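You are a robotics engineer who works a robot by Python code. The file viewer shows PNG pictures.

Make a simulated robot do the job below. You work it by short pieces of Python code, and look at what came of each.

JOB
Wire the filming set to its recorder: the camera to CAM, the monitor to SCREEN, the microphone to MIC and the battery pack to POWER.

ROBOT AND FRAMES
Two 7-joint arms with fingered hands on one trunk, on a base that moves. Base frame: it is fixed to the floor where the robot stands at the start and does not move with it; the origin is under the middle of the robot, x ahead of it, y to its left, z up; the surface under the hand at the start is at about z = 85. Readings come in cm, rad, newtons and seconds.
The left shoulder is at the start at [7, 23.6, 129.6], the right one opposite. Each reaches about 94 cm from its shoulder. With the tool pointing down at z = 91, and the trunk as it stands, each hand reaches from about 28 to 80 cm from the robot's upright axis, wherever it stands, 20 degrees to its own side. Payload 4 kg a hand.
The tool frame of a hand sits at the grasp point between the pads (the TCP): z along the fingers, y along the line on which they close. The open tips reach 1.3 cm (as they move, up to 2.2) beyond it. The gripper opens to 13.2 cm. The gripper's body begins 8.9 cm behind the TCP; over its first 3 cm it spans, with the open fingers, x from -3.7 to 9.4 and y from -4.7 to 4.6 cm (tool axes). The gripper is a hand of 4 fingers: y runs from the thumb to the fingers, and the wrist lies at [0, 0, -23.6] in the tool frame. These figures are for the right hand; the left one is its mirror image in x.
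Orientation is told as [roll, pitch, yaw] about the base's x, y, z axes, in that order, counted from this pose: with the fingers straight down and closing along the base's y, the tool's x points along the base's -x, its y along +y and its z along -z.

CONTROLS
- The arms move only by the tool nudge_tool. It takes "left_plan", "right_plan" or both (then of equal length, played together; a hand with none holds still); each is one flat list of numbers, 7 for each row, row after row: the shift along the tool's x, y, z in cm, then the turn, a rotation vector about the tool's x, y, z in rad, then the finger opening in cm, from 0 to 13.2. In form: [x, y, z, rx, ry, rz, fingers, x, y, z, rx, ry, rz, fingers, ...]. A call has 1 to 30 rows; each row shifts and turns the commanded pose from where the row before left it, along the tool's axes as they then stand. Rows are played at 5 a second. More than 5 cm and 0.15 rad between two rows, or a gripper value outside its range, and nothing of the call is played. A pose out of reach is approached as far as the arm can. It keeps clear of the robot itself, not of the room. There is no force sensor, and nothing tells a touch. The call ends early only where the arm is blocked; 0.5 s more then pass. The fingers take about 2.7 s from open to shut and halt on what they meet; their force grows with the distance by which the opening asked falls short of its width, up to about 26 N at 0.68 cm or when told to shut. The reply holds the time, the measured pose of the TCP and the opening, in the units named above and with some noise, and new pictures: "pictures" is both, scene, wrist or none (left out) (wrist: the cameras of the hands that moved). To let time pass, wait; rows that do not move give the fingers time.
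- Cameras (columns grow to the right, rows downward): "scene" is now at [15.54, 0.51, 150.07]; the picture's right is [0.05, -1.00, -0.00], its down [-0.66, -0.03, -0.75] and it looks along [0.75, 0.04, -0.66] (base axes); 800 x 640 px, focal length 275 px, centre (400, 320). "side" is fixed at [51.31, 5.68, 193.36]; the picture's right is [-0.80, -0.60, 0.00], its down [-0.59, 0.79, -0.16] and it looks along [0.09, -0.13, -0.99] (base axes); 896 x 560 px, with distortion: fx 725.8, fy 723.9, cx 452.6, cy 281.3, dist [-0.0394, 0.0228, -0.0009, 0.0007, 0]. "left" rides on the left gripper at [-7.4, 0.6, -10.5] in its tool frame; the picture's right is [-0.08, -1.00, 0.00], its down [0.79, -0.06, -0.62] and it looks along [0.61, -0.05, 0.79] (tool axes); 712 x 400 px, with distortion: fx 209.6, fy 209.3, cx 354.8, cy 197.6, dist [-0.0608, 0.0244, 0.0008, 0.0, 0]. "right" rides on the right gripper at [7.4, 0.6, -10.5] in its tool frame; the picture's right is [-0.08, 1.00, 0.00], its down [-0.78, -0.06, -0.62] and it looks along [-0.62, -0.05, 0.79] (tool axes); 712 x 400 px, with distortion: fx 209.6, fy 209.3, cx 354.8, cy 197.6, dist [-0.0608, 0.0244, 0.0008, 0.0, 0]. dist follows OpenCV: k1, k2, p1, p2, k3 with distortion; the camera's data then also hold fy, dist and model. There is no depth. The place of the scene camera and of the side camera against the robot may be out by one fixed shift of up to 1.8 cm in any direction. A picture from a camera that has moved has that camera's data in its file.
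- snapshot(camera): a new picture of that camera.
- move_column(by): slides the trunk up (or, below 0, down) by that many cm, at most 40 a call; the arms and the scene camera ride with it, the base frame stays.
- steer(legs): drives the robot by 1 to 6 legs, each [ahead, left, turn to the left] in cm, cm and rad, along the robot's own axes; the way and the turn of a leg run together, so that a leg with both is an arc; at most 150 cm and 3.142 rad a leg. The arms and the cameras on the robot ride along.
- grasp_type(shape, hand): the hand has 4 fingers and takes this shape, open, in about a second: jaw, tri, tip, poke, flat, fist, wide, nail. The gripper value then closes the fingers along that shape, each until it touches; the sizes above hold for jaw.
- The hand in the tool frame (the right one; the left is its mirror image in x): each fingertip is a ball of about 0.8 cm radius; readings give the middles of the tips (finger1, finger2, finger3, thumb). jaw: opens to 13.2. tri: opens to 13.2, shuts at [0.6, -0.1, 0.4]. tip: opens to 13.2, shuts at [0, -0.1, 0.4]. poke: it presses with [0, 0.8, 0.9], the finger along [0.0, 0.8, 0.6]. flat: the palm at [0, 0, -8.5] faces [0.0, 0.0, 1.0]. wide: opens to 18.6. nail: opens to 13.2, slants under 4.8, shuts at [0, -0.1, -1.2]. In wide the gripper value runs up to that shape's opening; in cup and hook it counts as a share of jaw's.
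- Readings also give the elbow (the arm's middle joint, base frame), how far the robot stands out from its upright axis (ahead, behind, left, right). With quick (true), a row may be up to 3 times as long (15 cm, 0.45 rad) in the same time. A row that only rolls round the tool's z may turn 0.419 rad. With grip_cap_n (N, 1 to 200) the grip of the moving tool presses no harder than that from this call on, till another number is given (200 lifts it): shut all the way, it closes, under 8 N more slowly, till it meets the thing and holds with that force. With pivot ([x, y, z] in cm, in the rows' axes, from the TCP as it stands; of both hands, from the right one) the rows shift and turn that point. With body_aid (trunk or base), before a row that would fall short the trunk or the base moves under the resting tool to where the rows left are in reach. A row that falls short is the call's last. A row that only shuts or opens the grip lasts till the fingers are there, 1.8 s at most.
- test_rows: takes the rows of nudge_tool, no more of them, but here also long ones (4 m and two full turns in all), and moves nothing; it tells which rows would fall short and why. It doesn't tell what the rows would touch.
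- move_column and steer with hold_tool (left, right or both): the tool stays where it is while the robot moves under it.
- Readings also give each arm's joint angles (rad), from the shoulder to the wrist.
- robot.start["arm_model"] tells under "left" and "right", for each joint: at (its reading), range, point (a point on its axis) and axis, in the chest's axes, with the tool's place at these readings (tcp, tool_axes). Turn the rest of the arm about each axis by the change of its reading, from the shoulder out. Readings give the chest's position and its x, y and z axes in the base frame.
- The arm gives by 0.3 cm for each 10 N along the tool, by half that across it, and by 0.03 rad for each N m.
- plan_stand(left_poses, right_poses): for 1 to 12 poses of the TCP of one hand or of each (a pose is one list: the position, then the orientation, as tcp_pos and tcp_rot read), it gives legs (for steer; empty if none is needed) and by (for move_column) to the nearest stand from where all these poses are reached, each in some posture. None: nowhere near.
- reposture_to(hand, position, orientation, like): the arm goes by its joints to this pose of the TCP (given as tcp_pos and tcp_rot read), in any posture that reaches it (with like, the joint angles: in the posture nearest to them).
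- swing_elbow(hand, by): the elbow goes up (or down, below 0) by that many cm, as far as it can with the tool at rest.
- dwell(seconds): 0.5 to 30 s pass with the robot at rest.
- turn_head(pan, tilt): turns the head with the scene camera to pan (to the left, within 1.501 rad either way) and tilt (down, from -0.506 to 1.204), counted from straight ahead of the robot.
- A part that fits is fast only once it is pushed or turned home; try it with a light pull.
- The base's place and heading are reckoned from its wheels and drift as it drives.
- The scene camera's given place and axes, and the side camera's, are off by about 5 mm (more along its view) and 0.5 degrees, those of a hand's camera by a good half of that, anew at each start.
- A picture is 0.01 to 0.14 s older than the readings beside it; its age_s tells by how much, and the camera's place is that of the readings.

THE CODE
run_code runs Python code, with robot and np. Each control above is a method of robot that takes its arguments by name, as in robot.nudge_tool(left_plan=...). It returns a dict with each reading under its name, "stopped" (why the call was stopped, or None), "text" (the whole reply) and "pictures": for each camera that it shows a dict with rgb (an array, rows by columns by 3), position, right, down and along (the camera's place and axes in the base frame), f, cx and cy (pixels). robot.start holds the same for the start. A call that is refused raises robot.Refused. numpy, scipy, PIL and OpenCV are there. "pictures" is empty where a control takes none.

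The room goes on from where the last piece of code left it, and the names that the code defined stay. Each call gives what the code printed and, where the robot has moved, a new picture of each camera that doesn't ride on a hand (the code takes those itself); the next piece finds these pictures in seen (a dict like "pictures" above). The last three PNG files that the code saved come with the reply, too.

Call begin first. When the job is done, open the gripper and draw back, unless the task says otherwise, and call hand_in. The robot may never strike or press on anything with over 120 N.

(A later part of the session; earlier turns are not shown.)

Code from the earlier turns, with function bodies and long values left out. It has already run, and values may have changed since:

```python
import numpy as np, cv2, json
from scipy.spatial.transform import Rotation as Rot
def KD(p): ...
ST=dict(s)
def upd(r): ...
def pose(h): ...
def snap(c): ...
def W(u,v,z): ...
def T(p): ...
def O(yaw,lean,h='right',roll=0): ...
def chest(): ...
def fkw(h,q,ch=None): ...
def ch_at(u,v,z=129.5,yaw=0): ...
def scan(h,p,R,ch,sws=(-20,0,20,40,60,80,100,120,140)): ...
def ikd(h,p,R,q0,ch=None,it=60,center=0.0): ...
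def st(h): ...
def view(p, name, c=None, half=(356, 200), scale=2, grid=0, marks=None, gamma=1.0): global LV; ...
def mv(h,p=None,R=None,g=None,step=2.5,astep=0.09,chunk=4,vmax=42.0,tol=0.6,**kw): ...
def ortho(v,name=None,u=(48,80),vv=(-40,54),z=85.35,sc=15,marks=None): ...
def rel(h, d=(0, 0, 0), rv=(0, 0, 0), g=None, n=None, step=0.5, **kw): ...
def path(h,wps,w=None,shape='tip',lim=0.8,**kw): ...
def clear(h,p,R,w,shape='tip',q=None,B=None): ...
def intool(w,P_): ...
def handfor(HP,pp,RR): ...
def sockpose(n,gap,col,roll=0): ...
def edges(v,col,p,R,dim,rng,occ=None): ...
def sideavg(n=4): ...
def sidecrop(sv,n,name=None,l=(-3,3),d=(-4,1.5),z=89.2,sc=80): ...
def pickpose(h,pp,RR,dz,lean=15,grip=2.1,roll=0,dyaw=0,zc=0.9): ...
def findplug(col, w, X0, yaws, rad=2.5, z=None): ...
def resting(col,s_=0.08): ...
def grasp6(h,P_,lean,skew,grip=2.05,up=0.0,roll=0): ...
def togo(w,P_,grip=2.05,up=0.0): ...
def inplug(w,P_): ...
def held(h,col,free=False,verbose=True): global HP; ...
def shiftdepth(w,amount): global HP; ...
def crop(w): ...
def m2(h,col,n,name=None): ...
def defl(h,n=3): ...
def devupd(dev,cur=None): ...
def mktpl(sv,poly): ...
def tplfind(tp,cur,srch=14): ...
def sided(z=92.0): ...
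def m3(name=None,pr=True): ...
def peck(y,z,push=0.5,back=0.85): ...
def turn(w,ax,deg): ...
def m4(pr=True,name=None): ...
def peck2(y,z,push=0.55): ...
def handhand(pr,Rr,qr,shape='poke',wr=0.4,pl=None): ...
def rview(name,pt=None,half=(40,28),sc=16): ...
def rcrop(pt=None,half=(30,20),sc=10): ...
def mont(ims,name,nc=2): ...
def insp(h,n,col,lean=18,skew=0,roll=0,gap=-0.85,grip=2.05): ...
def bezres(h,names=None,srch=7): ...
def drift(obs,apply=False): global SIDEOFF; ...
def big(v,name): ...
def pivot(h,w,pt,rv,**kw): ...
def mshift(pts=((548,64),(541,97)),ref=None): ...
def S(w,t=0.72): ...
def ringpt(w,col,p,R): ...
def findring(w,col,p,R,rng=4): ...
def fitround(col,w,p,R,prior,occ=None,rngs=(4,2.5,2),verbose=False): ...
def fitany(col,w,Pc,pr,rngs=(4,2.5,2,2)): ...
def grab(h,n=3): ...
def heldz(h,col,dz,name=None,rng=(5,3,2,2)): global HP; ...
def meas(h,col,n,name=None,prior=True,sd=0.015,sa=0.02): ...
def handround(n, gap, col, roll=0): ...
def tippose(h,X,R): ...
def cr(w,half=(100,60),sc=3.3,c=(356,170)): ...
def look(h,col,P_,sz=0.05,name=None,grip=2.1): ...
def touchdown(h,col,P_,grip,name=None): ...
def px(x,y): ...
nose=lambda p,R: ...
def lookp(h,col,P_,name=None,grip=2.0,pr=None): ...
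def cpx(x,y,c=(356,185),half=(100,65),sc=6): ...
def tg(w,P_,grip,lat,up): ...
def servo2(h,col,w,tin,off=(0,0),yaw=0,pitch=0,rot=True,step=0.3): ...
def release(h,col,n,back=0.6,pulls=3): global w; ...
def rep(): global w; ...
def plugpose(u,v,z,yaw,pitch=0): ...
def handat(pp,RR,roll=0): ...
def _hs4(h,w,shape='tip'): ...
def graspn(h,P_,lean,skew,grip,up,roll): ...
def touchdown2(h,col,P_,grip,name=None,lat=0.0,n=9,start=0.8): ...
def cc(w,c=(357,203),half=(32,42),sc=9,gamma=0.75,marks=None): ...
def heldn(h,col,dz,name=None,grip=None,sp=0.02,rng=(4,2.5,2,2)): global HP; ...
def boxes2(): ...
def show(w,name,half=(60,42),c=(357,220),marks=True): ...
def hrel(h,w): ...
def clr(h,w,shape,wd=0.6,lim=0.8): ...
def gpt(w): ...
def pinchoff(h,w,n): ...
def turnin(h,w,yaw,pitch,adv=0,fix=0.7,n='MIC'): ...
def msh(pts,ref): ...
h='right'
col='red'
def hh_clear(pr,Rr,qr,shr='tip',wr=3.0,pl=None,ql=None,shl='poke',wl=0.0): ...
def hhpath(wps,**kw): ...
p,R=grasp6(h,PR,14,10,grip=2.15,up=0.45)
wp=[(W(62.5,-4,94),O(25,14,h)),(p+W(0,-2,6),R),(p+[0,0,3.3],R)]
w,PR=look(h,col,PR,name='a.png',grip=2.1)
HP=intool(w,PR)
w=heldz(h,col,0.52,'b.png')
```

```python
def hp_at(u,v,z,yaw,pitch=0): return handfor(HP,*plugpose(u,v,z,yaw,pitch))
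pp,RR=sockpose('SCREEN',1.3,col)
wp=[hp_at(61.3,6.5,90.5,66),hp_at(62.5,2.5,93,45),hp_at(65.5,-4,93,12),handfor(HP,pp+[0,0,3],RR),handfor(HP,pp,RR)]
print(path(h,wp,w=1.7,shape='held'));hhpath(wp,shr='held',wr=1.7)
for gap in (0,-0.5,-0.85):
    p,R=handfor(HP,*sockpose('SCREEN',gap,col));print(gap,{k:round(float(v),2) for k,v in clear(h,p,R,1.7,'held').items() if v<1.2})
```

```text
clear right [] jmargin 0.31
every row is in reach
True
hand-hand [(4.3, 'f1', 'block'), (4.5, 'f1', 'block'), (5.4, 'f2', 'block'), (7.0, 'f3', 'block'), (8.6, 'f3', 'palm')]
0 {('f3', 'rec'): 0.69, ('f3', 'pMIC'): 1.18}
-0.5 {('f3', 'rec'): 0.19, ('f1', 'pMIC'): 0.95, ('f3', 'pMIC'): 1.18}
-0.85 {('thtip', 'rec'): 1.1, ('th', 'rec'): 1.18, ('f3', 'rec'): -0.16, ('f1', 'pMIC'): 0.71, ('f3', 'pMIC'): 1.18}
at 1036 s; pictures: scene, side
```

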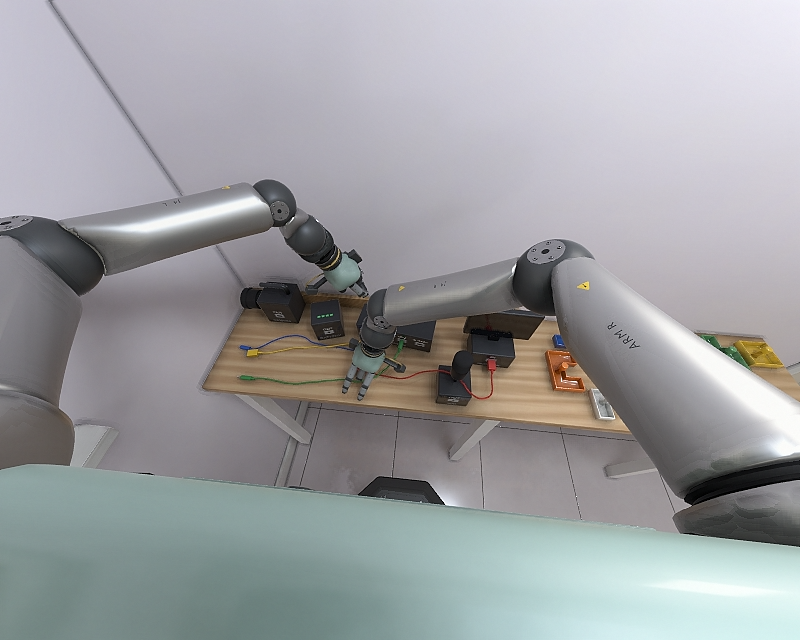

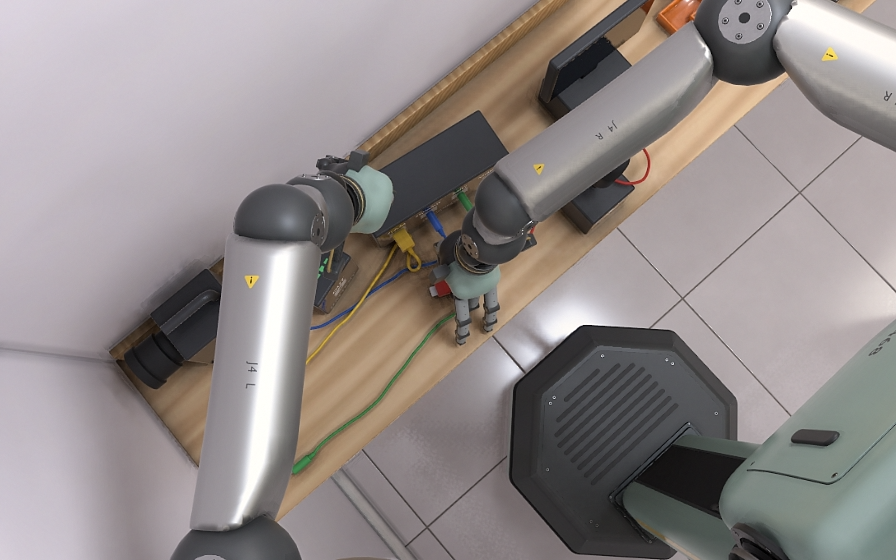

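```python
for i,a in enumerate(wp[:4]):
    mv(h,*a,step=0.9,astep=0.06)
    if i==1: w=heldz(h,col,0.52);big(w,'a.png')
w=heldz(h,col,0.52);big(w,'b.png');st(h)
```

```text
plug [62.47  2.75 93.08] [45.1  1.9  1.2] w 1.63 thumb, finger in plug frame [-2.   -1.96  0.56] [-2.35  1.44  0.47]
plug [67.91 -8.64 91.96] [-7.   4.  -0.8] w 1.7 thumb, finger in plug frame [-1.95 -1.98  0.62] [-2.22  1.49  0.4 ]
right uvz [65.51 -8.64 92.88] yaw -1.8 lean 13.8 roll 0.4 w 1.7 elbow [ 56. -35. 134.] q [1.381, 0.195, -1.899, 1.609, -1.169, -0.443, 1.435] chest [ 15.3  -7.8 141.4]
at 1044 s; pictures: scene, side, a.png, b.png
```

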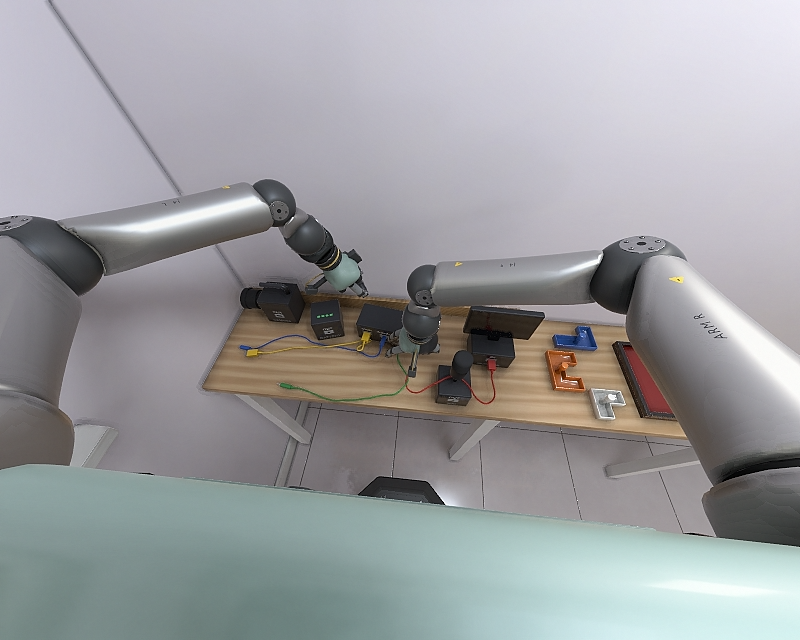

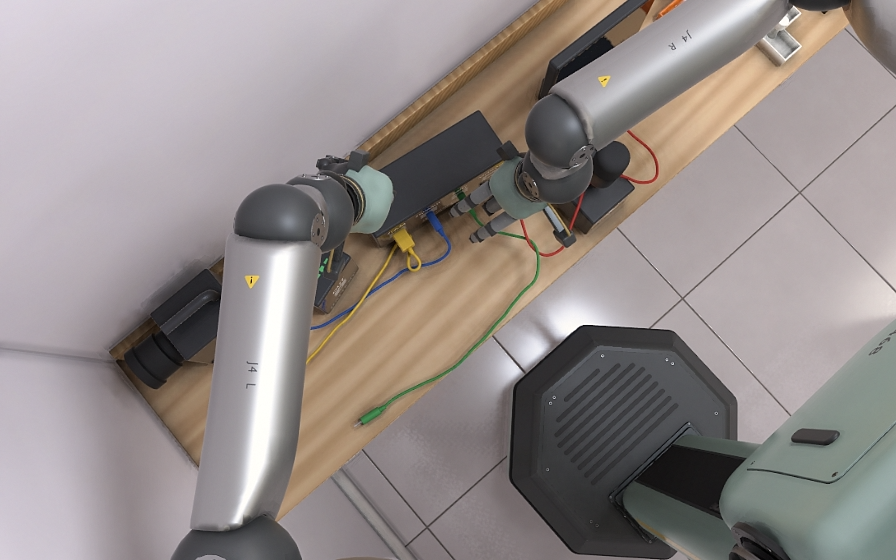

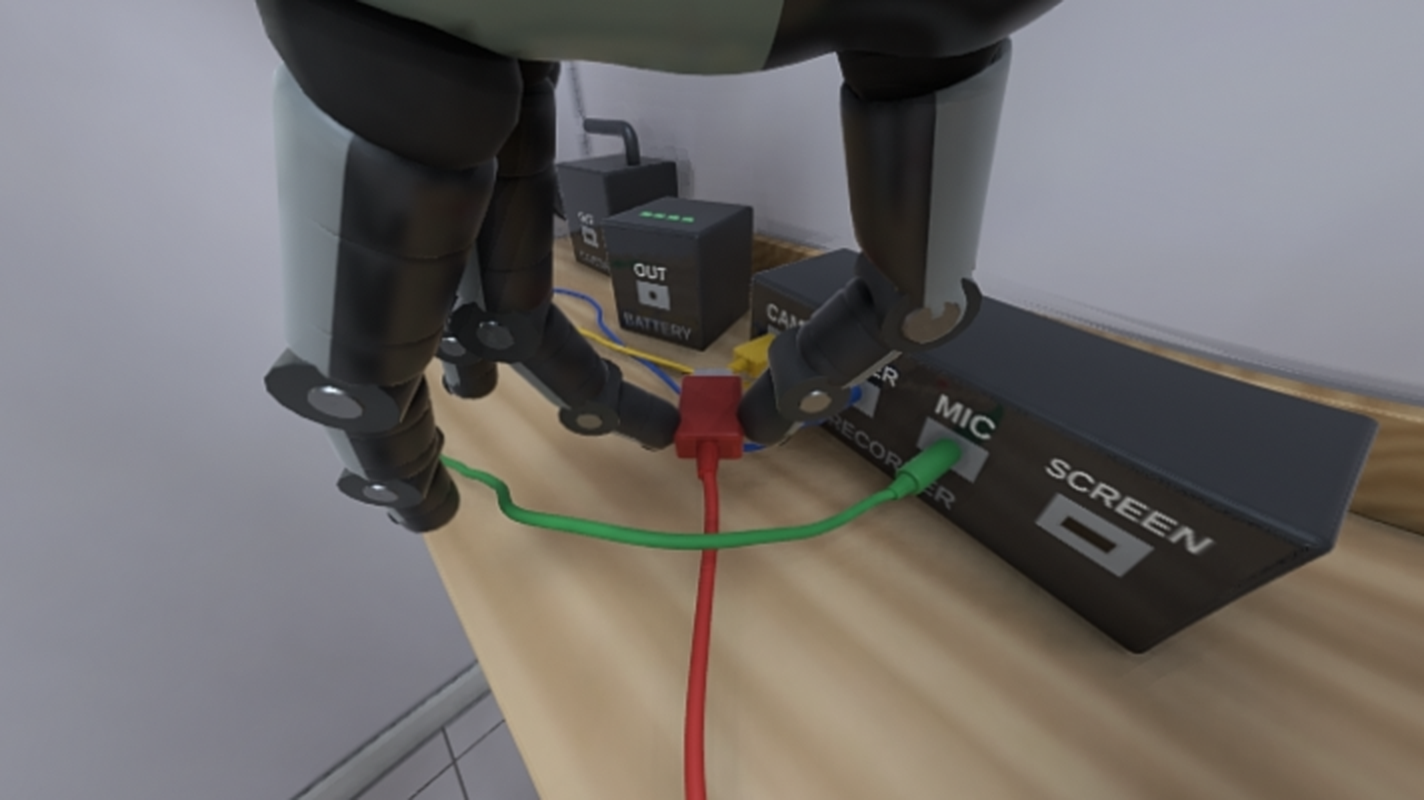

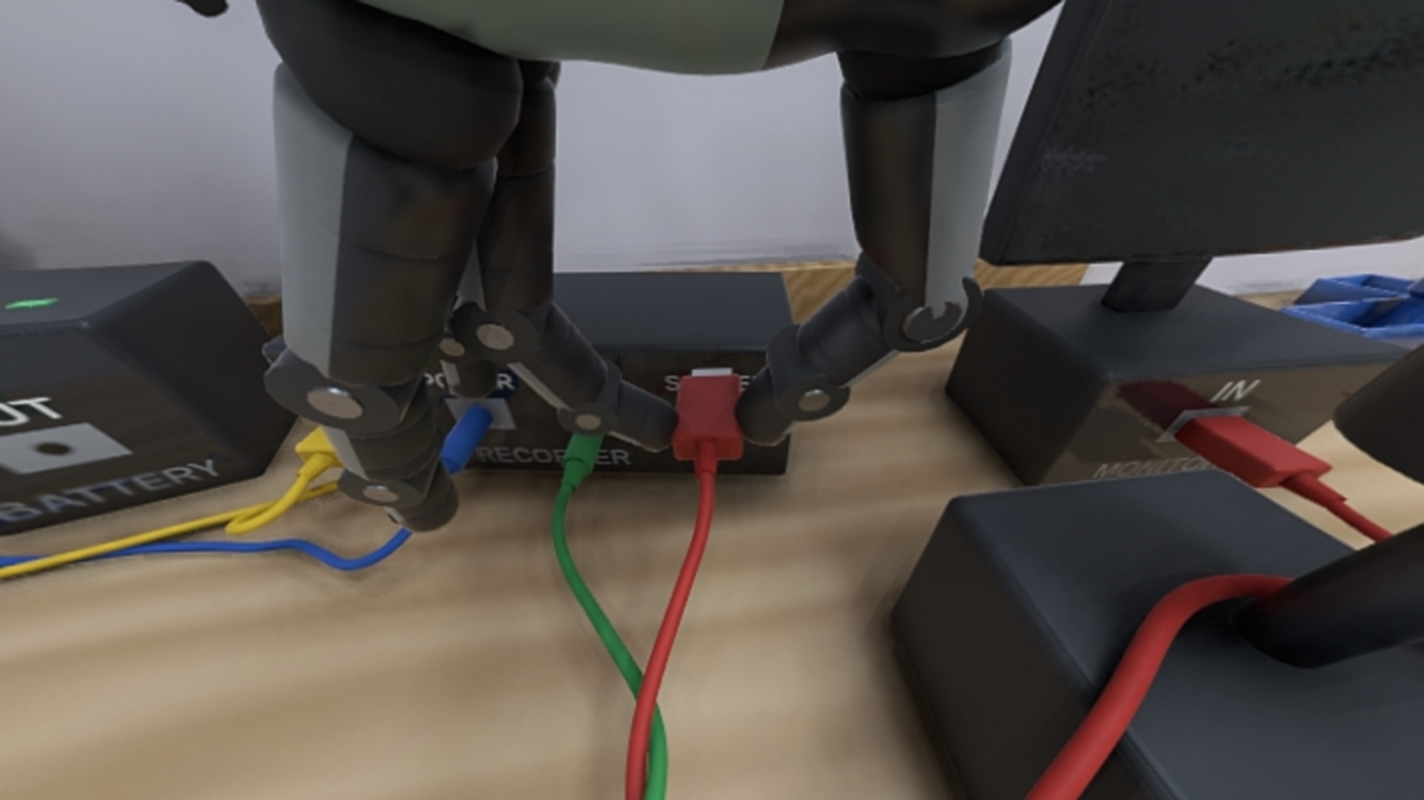

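```python
sv=sideavg(2);ortho(sv,'a.png',(44,76),(-34,40),sc=19)
sc_=snap('scene');view(sc_,'b.png',(390,375),(130,50),5.5)
```

```text
at 1044 s; pictures: a.png, b.png
```

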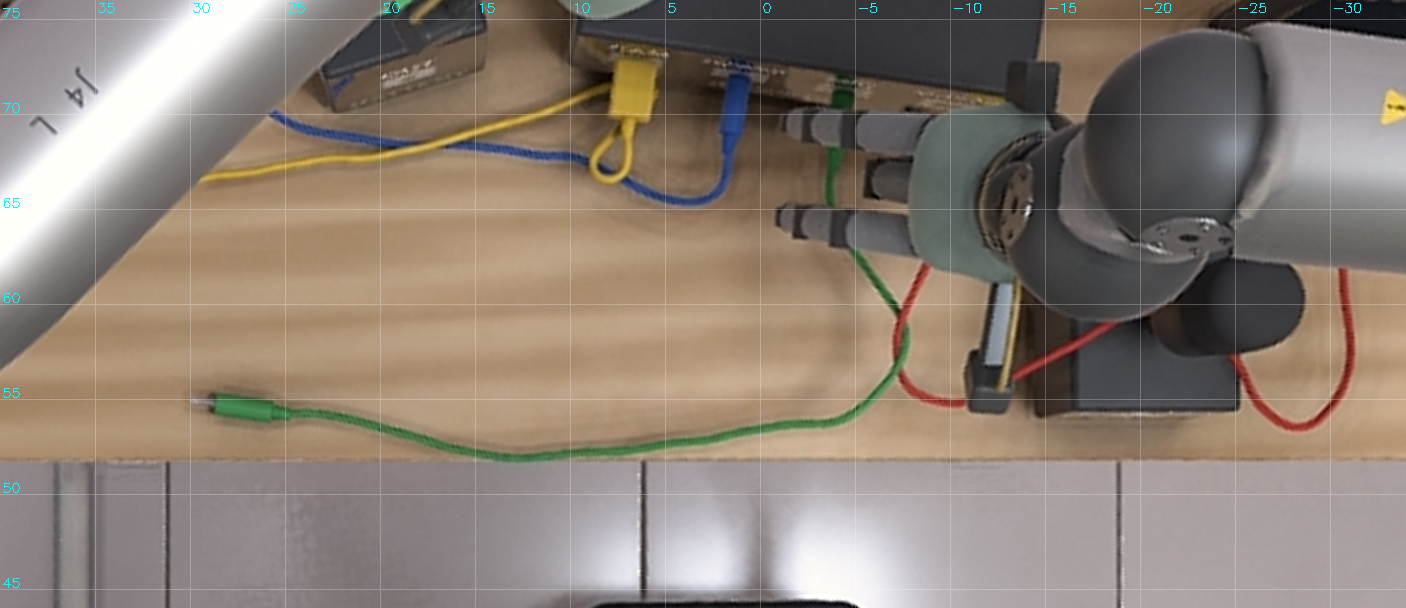

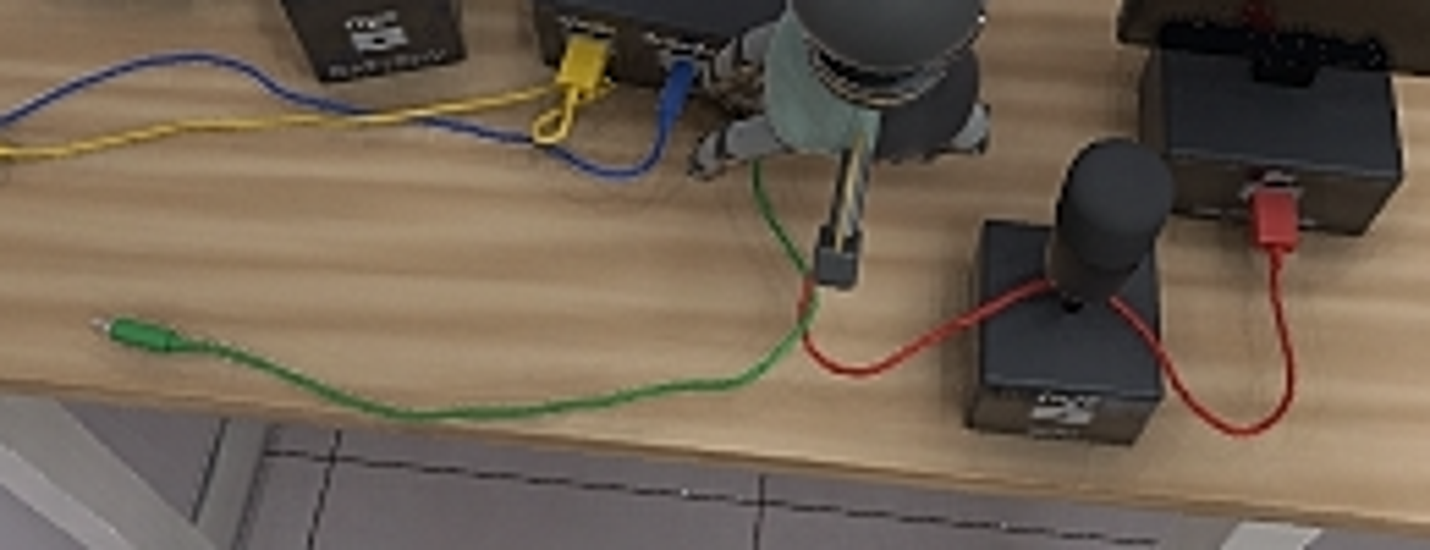

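```python
ch=chest()
for x,yw,ln in (((50,13,86.5),0,0),((50,13,86.5),-60,0),((50,13,86.5),-60,25),((50,13,86.5),45,20),((50,13,86.5),90,20),((58,13,86.5),0,0),((58,13,86.5),45,20),((54.7,27,85),85,0),((62,10,100),-30,10),((55,12,95),0,5)):
    print(x,yw,ln,scan('left',W(*x),O(yw,ln,'left'),ch,sws=(80,100,110,120,130)))
ch=ch_at(15.4,-16,141.4);print('base -16')
for x,yw,ln in (((50,13,86.5),0,0),((54.7,27,85),85,0),((60,33,86),85,0),((58,18,98),20,5)):
    print(x,yw,ln,scan('left',W(*x),O(yw,ln,'left'),ch,sws=(80,100,110,120,130)))
print(scan('right',*pose('right'),ch),'\n',scan('right',W(67.7,-8.5,89.9),O(0,14,'right'),ch))
```

```text
(50, 13, 86.5) 0 0 0.09( 39,122) 0.35( 38,129) 0.47( 37,132) 0.26( 35,135) 0.08( 32,138)
(50, 13, 86.5) -60 0 0.09( 39,122) 0.35( 38,129) 0.47( 37,132) 0.26( 35,135) 0.08( 32,138)
(50, 13, 86.5) -60 25 0.47( 43,120) 0.45( 46,126) 0.45( 46,129) 0.44( 46,132) 0.19( 45,134)
(50, 13, 86.5) 45 20     ----      0.07( 30,127) 0.20( 28,130) 0.17( 24,133) 0.04( 21,136)
(50, 13, 86.5) 90 20     ----          ----          ----          ----          ----     
(58, 13, 86.5) 0 0 0.11( 36,123) 0.36( 36,130) 0.48( 35,133) 0.31( 33,136) 0.13( 30,139)
(58, 13, 86.5) 45 20     ----      0.18( 31,128) 0.29( 29,132) 0.25( 26,134) 0.10( 23,137)
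(54.7, 27, 85) 85 0 0.14( 43,122) 0.38( 44,129) 0.51( 44,132) 0.40( 43,135) 0.14( 42,137)
(62, 10, 100) -30 10 0.01( 38,130) 0.30( 38,138) 0.45( 37,142) 0.29( 35,146) 0.11( 32,150)
(55, 12, 95) 0 5     ----      0.24( 38,135) 0.39( 37,139) 0.26( 34,142) 0.09( 32,146)
base -16
(50, 13, 86.5) 0 0 0.09( 34,122) 0.35( 36,129) 0.49( 35,132) 0.32( 34,135) 0.09( 32,138)
(54.7, 27, 85) 85 0 0.15( 36,123) 0.38( 38,129) 0.50( 38,132) 0.52( 38,135) 0.19( 37,137)
(60, 33, 86) 85 0 0.16( 36,124) 0.36( 37,130) 0.47( 37,132) 0.54( 37,135) 0.23( 36,137)
(58, 18, 98) 20 5     ----      0.22( 38,137) 0.37( 37,141) 0.14( 35,145)     ----     
    ----      0.08(-30,112) 0.28(-32,110)     ----          ----      0.12(-36,128) 0.29(-34,134) 0.24(-31,139) 0.10(-27,144) 
     ----          ----      0.25(-33,114) 0.10(-35,117) 0.13(-35,122) 0.23(-35,126) 0.32(-33,132) 0.22(-30,136) 0.08(-26,141)
at 1044 s; pictures: none, as the robot has not moved
```

```python
def hhpathL(wps,shl='tip',wl=0.4,shr='held',wr=1.7):
    q=np.array(ST['left_joint angles']);p0,Ra=pose('left');o=[];pr,Rr=pose('right');qr=np.array(ST['right_joint angles'])
    for p,R in wps:
        rv=Rot.from_matrix(Ra.T@R).as_rotvec();best=None
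        for t in np.linspace(0,1,7)[1:]:
            pp=p0+(p-p0)*t;RR=Ra@Rot.from_rotvec(rv*t).as_matrix();q,e,m=ikd('left',pp,RR,q);c=hh_clear(pr,Rr,qr,shr,wr,(pp,RR),q,shl,wl)
            if best is None or c[0]<best[0]: best=c
        o.append(best+(round(T(fkw('left',q)[2][3])[1]),));p0,Ra=p,R
    print('hand-hand, elbow v',o)
HPR=HP
L='left'
wp=[(W(67,11,103),O(-40,12,L)),(W(57,13,99),O(-10,3,L)),(W(49.3,12.5,92),O(0,0,L))]
print(path(L,wp,w=0.4));hhpathL(wp+[(W(49.3,12.5,86.7),O(0,0,L)),(W(57.5,12.5,86.7),O(0,0,L))])
```

```text
clear left [] jmargin 0.07
every row is in reach
True
hand-hand, elbow v [(3.8, 'f3', 'palm', 39), (4.9, 'f3', 'palm', 40), (6.6, 'f3', 'f1', 40), (10.5, 'f3', 'f1', 39), (4.6, 'f3', 'f1', 36)]
at 1044 s; pictures: scene, side
```

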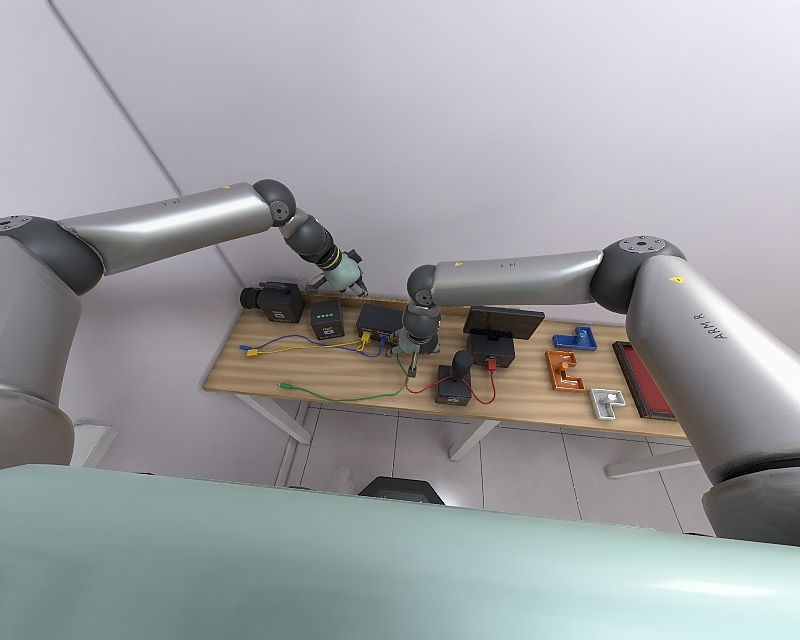

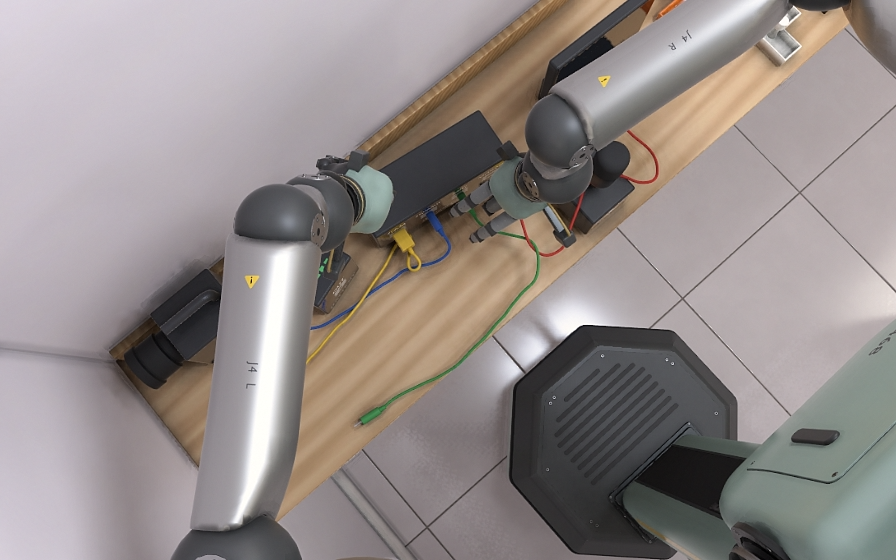

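```python
wp=[(W(67,11,103),O(-40,12,L)),(W(56,12.5,98),O(-10,3,L)),(W(47.5,12,94),O(0,0,L))]
for a in wp: mv(L,*a,step=2.0)
upd(robot.grasp_type(shape='tip',hand=L));rel(L,(0,0,0),g=0.35,n=1,grip_cap_n=5);rel(L,(0,0,0),n=2)
mv(L,W(47.5,12,86.75),O(0,0,L),step=1.2);st(L)
wl=grab(L);big(wl,'a.png');print(wl['tips'][:,2].round(2),T(wl['tips'][1]).round(2))
```

```text
left uvz [47.51 12.07 86.54] yaw -0.2 lean -0.2 roll 0.2 w 0.48 elbow [ 46.  38. 130.] q [1.187, 0.766, -1.979, 2.054, -1.072, -0.552, 1.197] chest [ 15.2  -7.8 141.4]
[87.73 86.09 87.89 86.24] [47.55 10.96 86.09]
at 1060 s; pictures: scene, side, a.png
```

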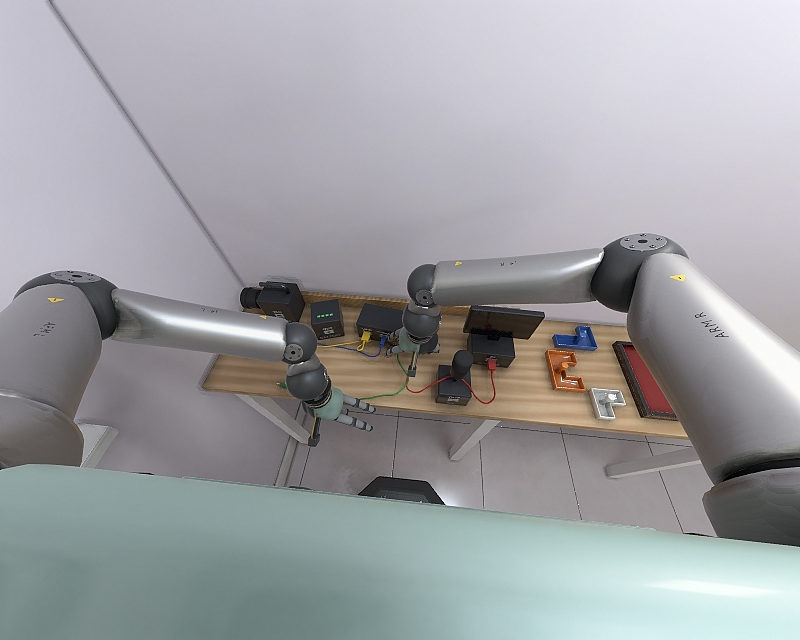

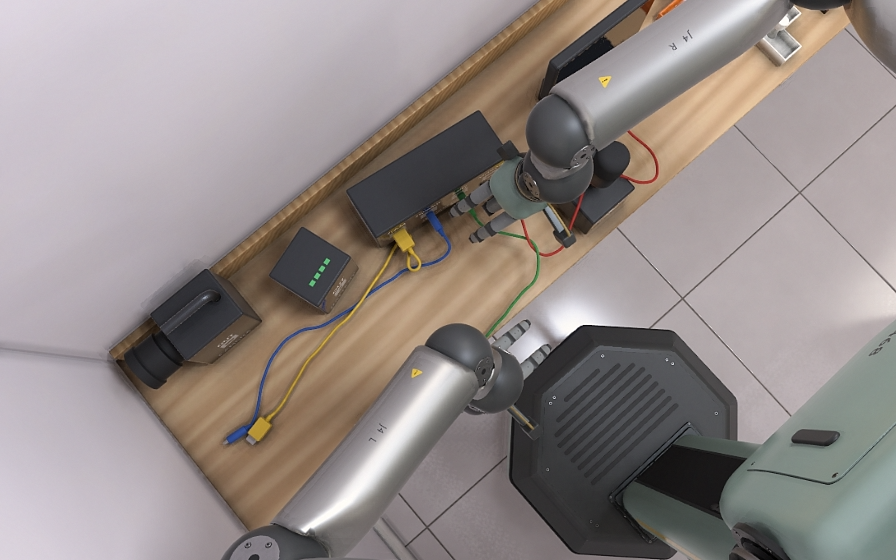

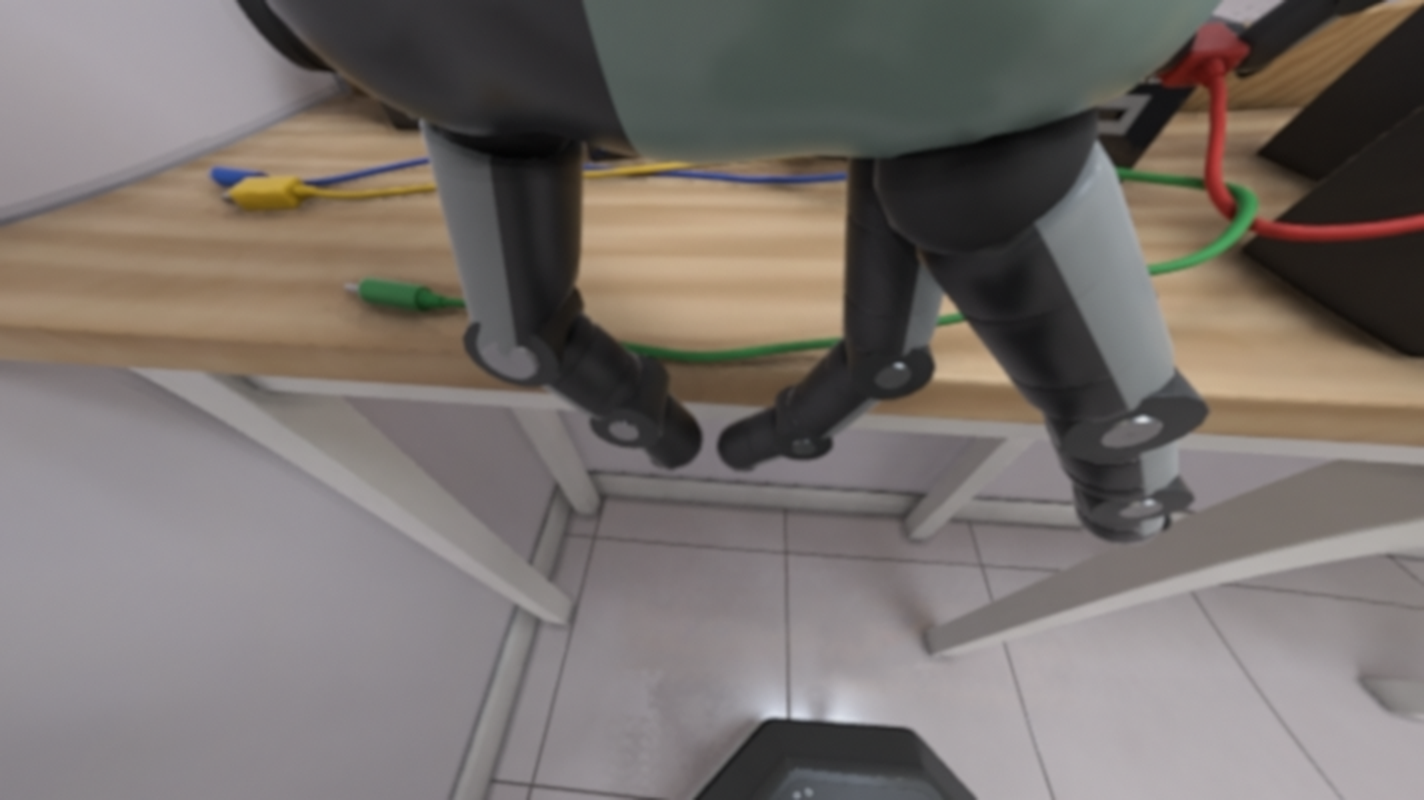

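```python
rel(L,W(2.5,0,0.17),step=0.8);wl=grab(L,1);print(wl['tips'][[1,3],2].round(2),T(wl['p']).round(2))
for i in range(3):
    rel(L,W(0.7,0,0),step=0.35);wl=grab(L,1);print(wl['tips'][[1,3],2].round(2),T(wl['p']).round(2),ST['left_fingertips'][1])
big(wl,'a.png')
```

```text
[86.33 86.49] [50.05 11.98 86.81]
[86.27 86.43] [50.67 11.99 86.75] [0.01, 1.01, 0.47]
[86.16 86.32] [51.38 12.05 86.64] [0.01, 1.01, 0.47]
[86.21 86.37] [51.97 11.95 86.68] [0.01, 1.01, 0.47]
at 1066 s; pictures: scene, side, a.png
```

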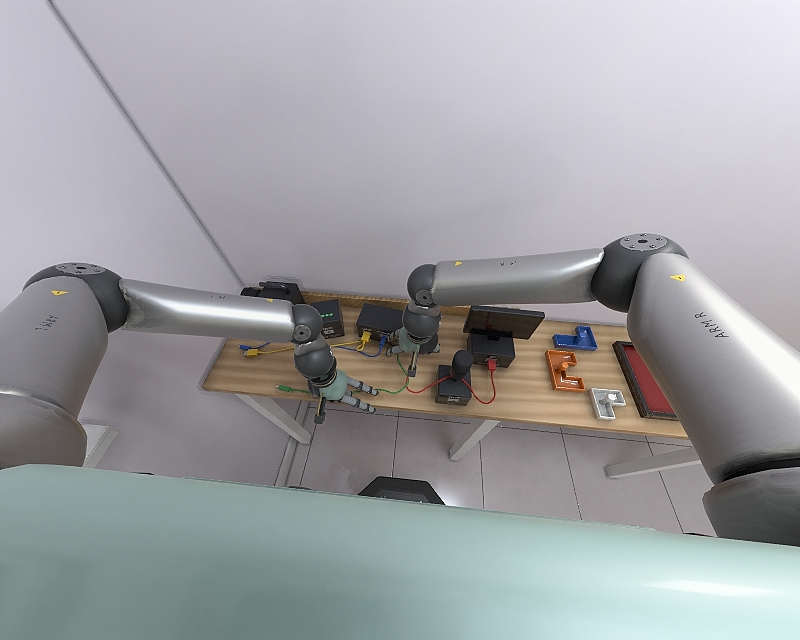

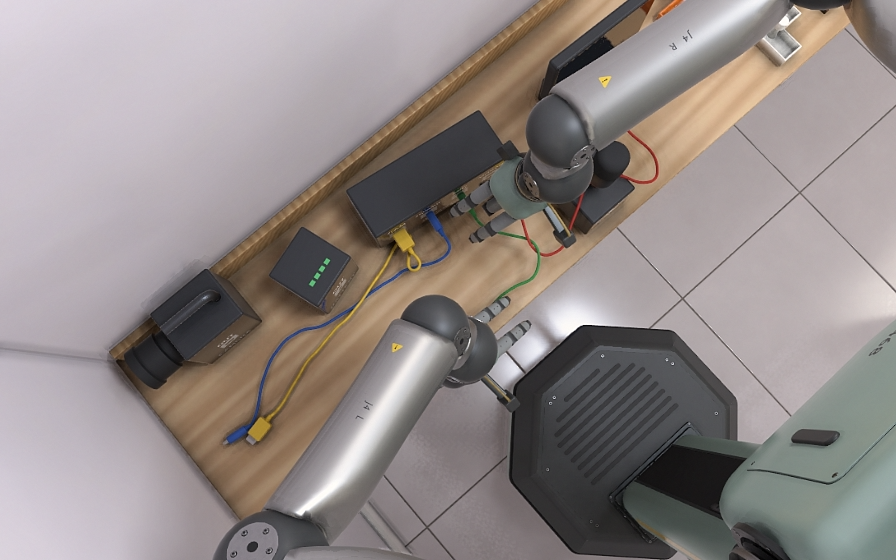

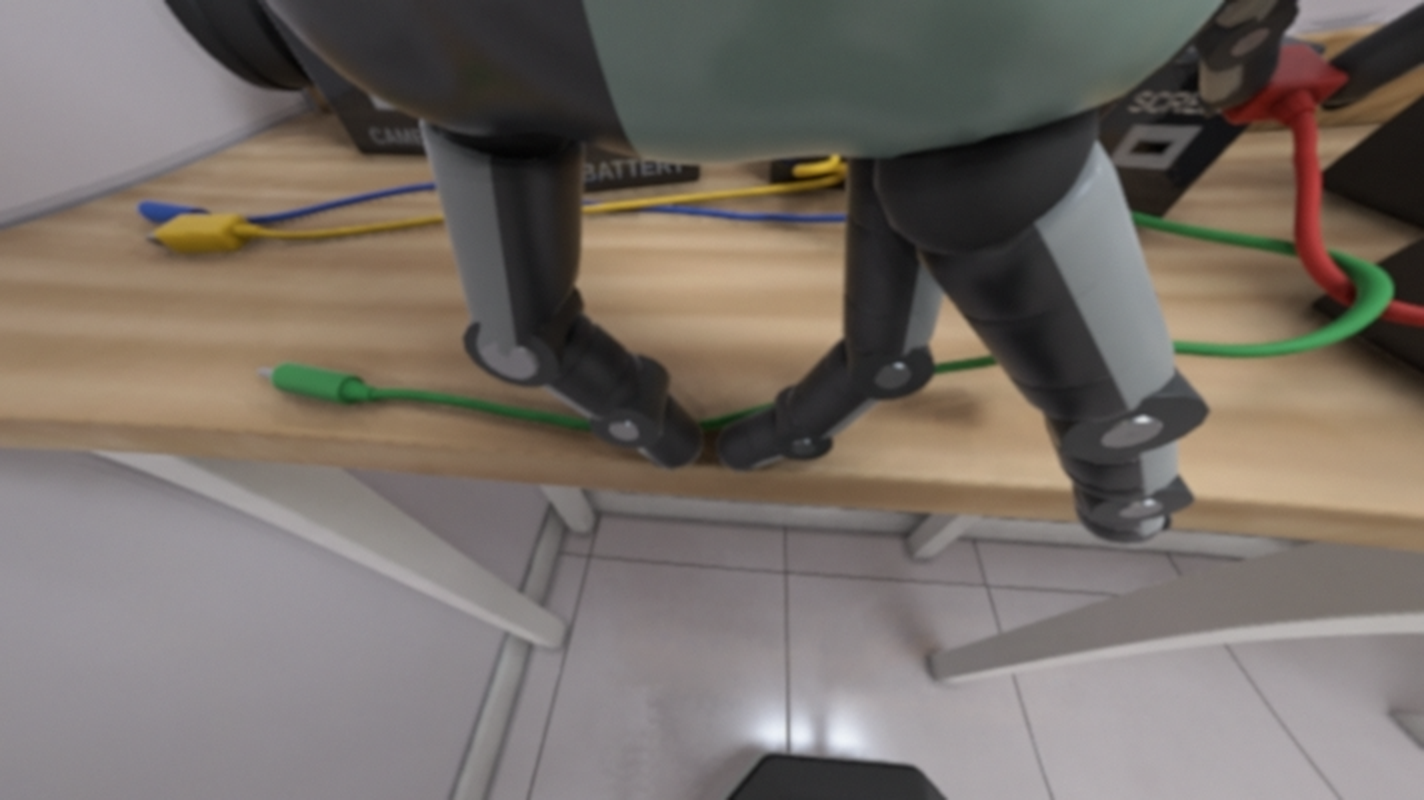

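```python
ims=[]
for d in ((1.2,2.5),(1.3,2.5)):
    rel(L,W(d[0],d[1],86.65-wl['p'][2]),step=0.5);wl=grab(L,1);print(wl['tips'][[1,3],2].round(2),T(wl['p']).round(2),T(ST['left_elbow']).round(0))
    if not ims: big(wl,'b.png');ims=[1]
big(wl,'a.png')
```

```text
[86.34 86.5 ] [53.44 14.56 86.81] [ 46.  38. 132.]
[86.22 86.57] [54.77 16.89 86.8 ] [ 45.  40. 133.]
at 1071 s; pictures: scene, side, b.png, a.png
```

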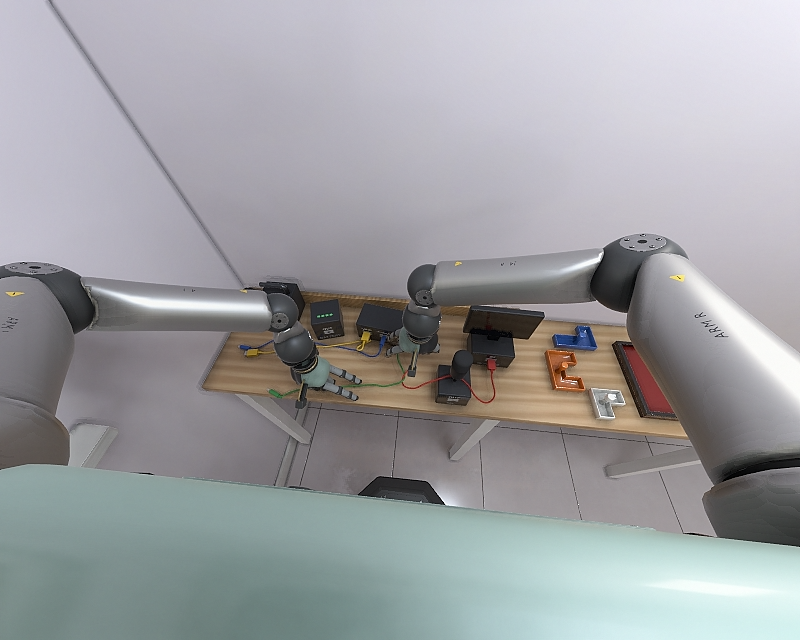

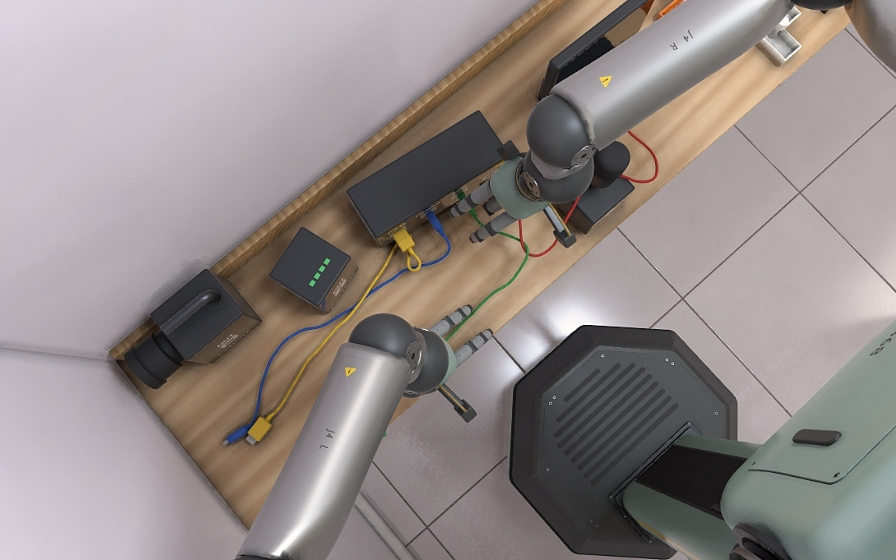

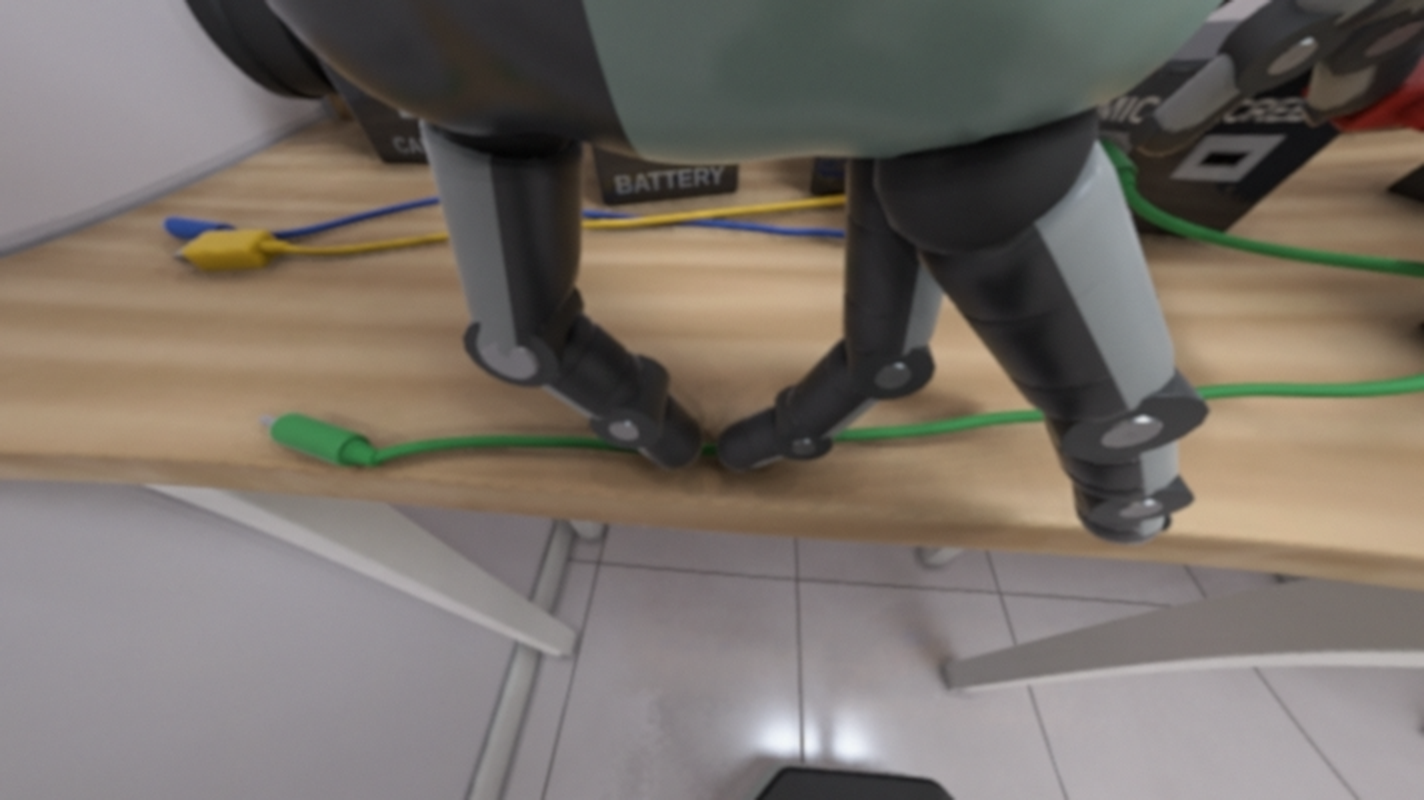

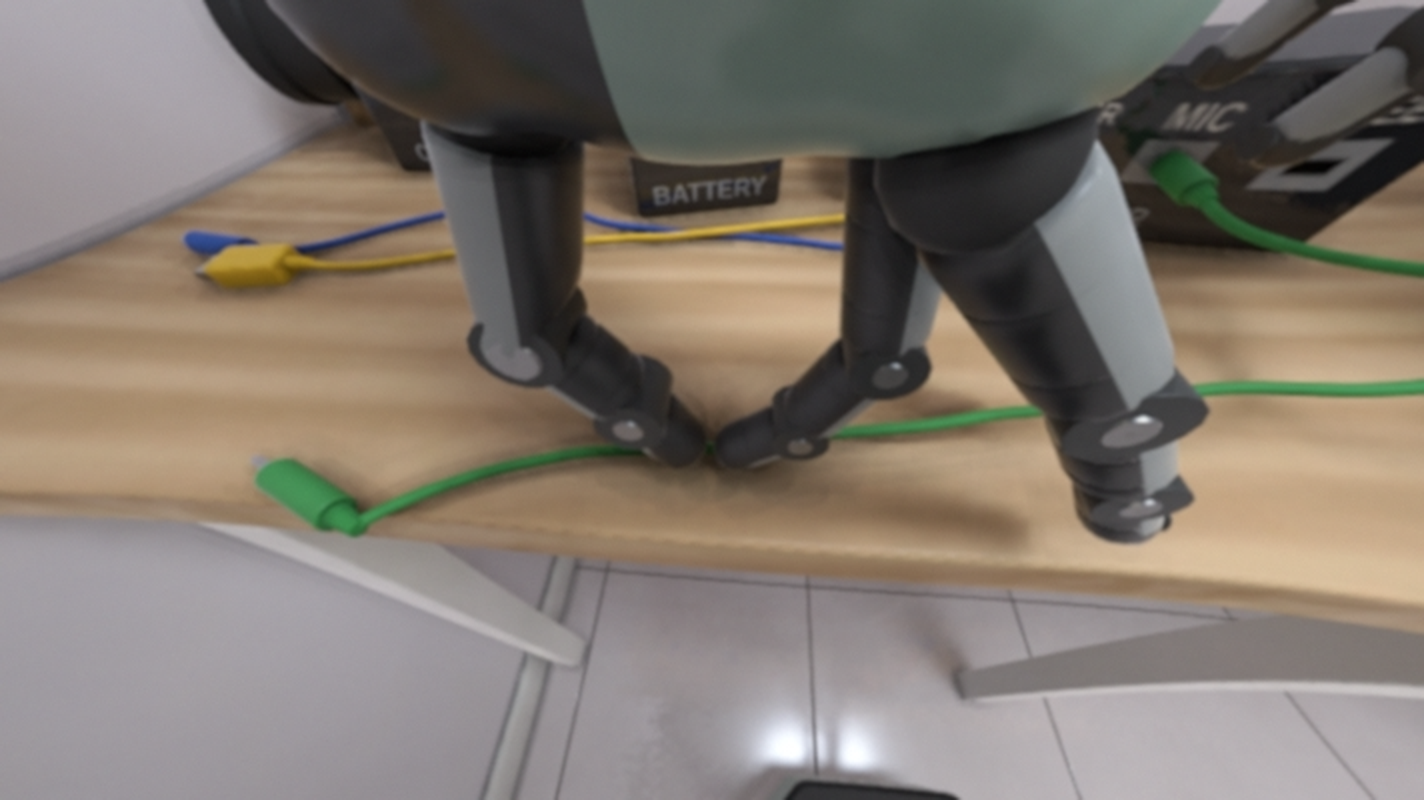

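```python
ims=[]
for d in ((1.8,-2.0),(1.8,-2.0)):
    rel(L,W(d[0],d[1],86.62-wl['p'][2]),step=0.4);wl=grab(L,1);print(wl['tips'][[1,3],2].round(2),T(wl['p']).round(2),T(ST['left_elbow']).round(0))
    if not ims: big(wl,'b.png');ims=[1]
big(wl,'a.png')
```

```text
[86.14 86.31] [56.47 15.42 86.69] [ 47.  38. 132.]
[86.18 86.31] [58.17 13.39 86.58] [ 48.  36. 131.]
at 1077 s; pictures: scene, side, b.png, a.png
```

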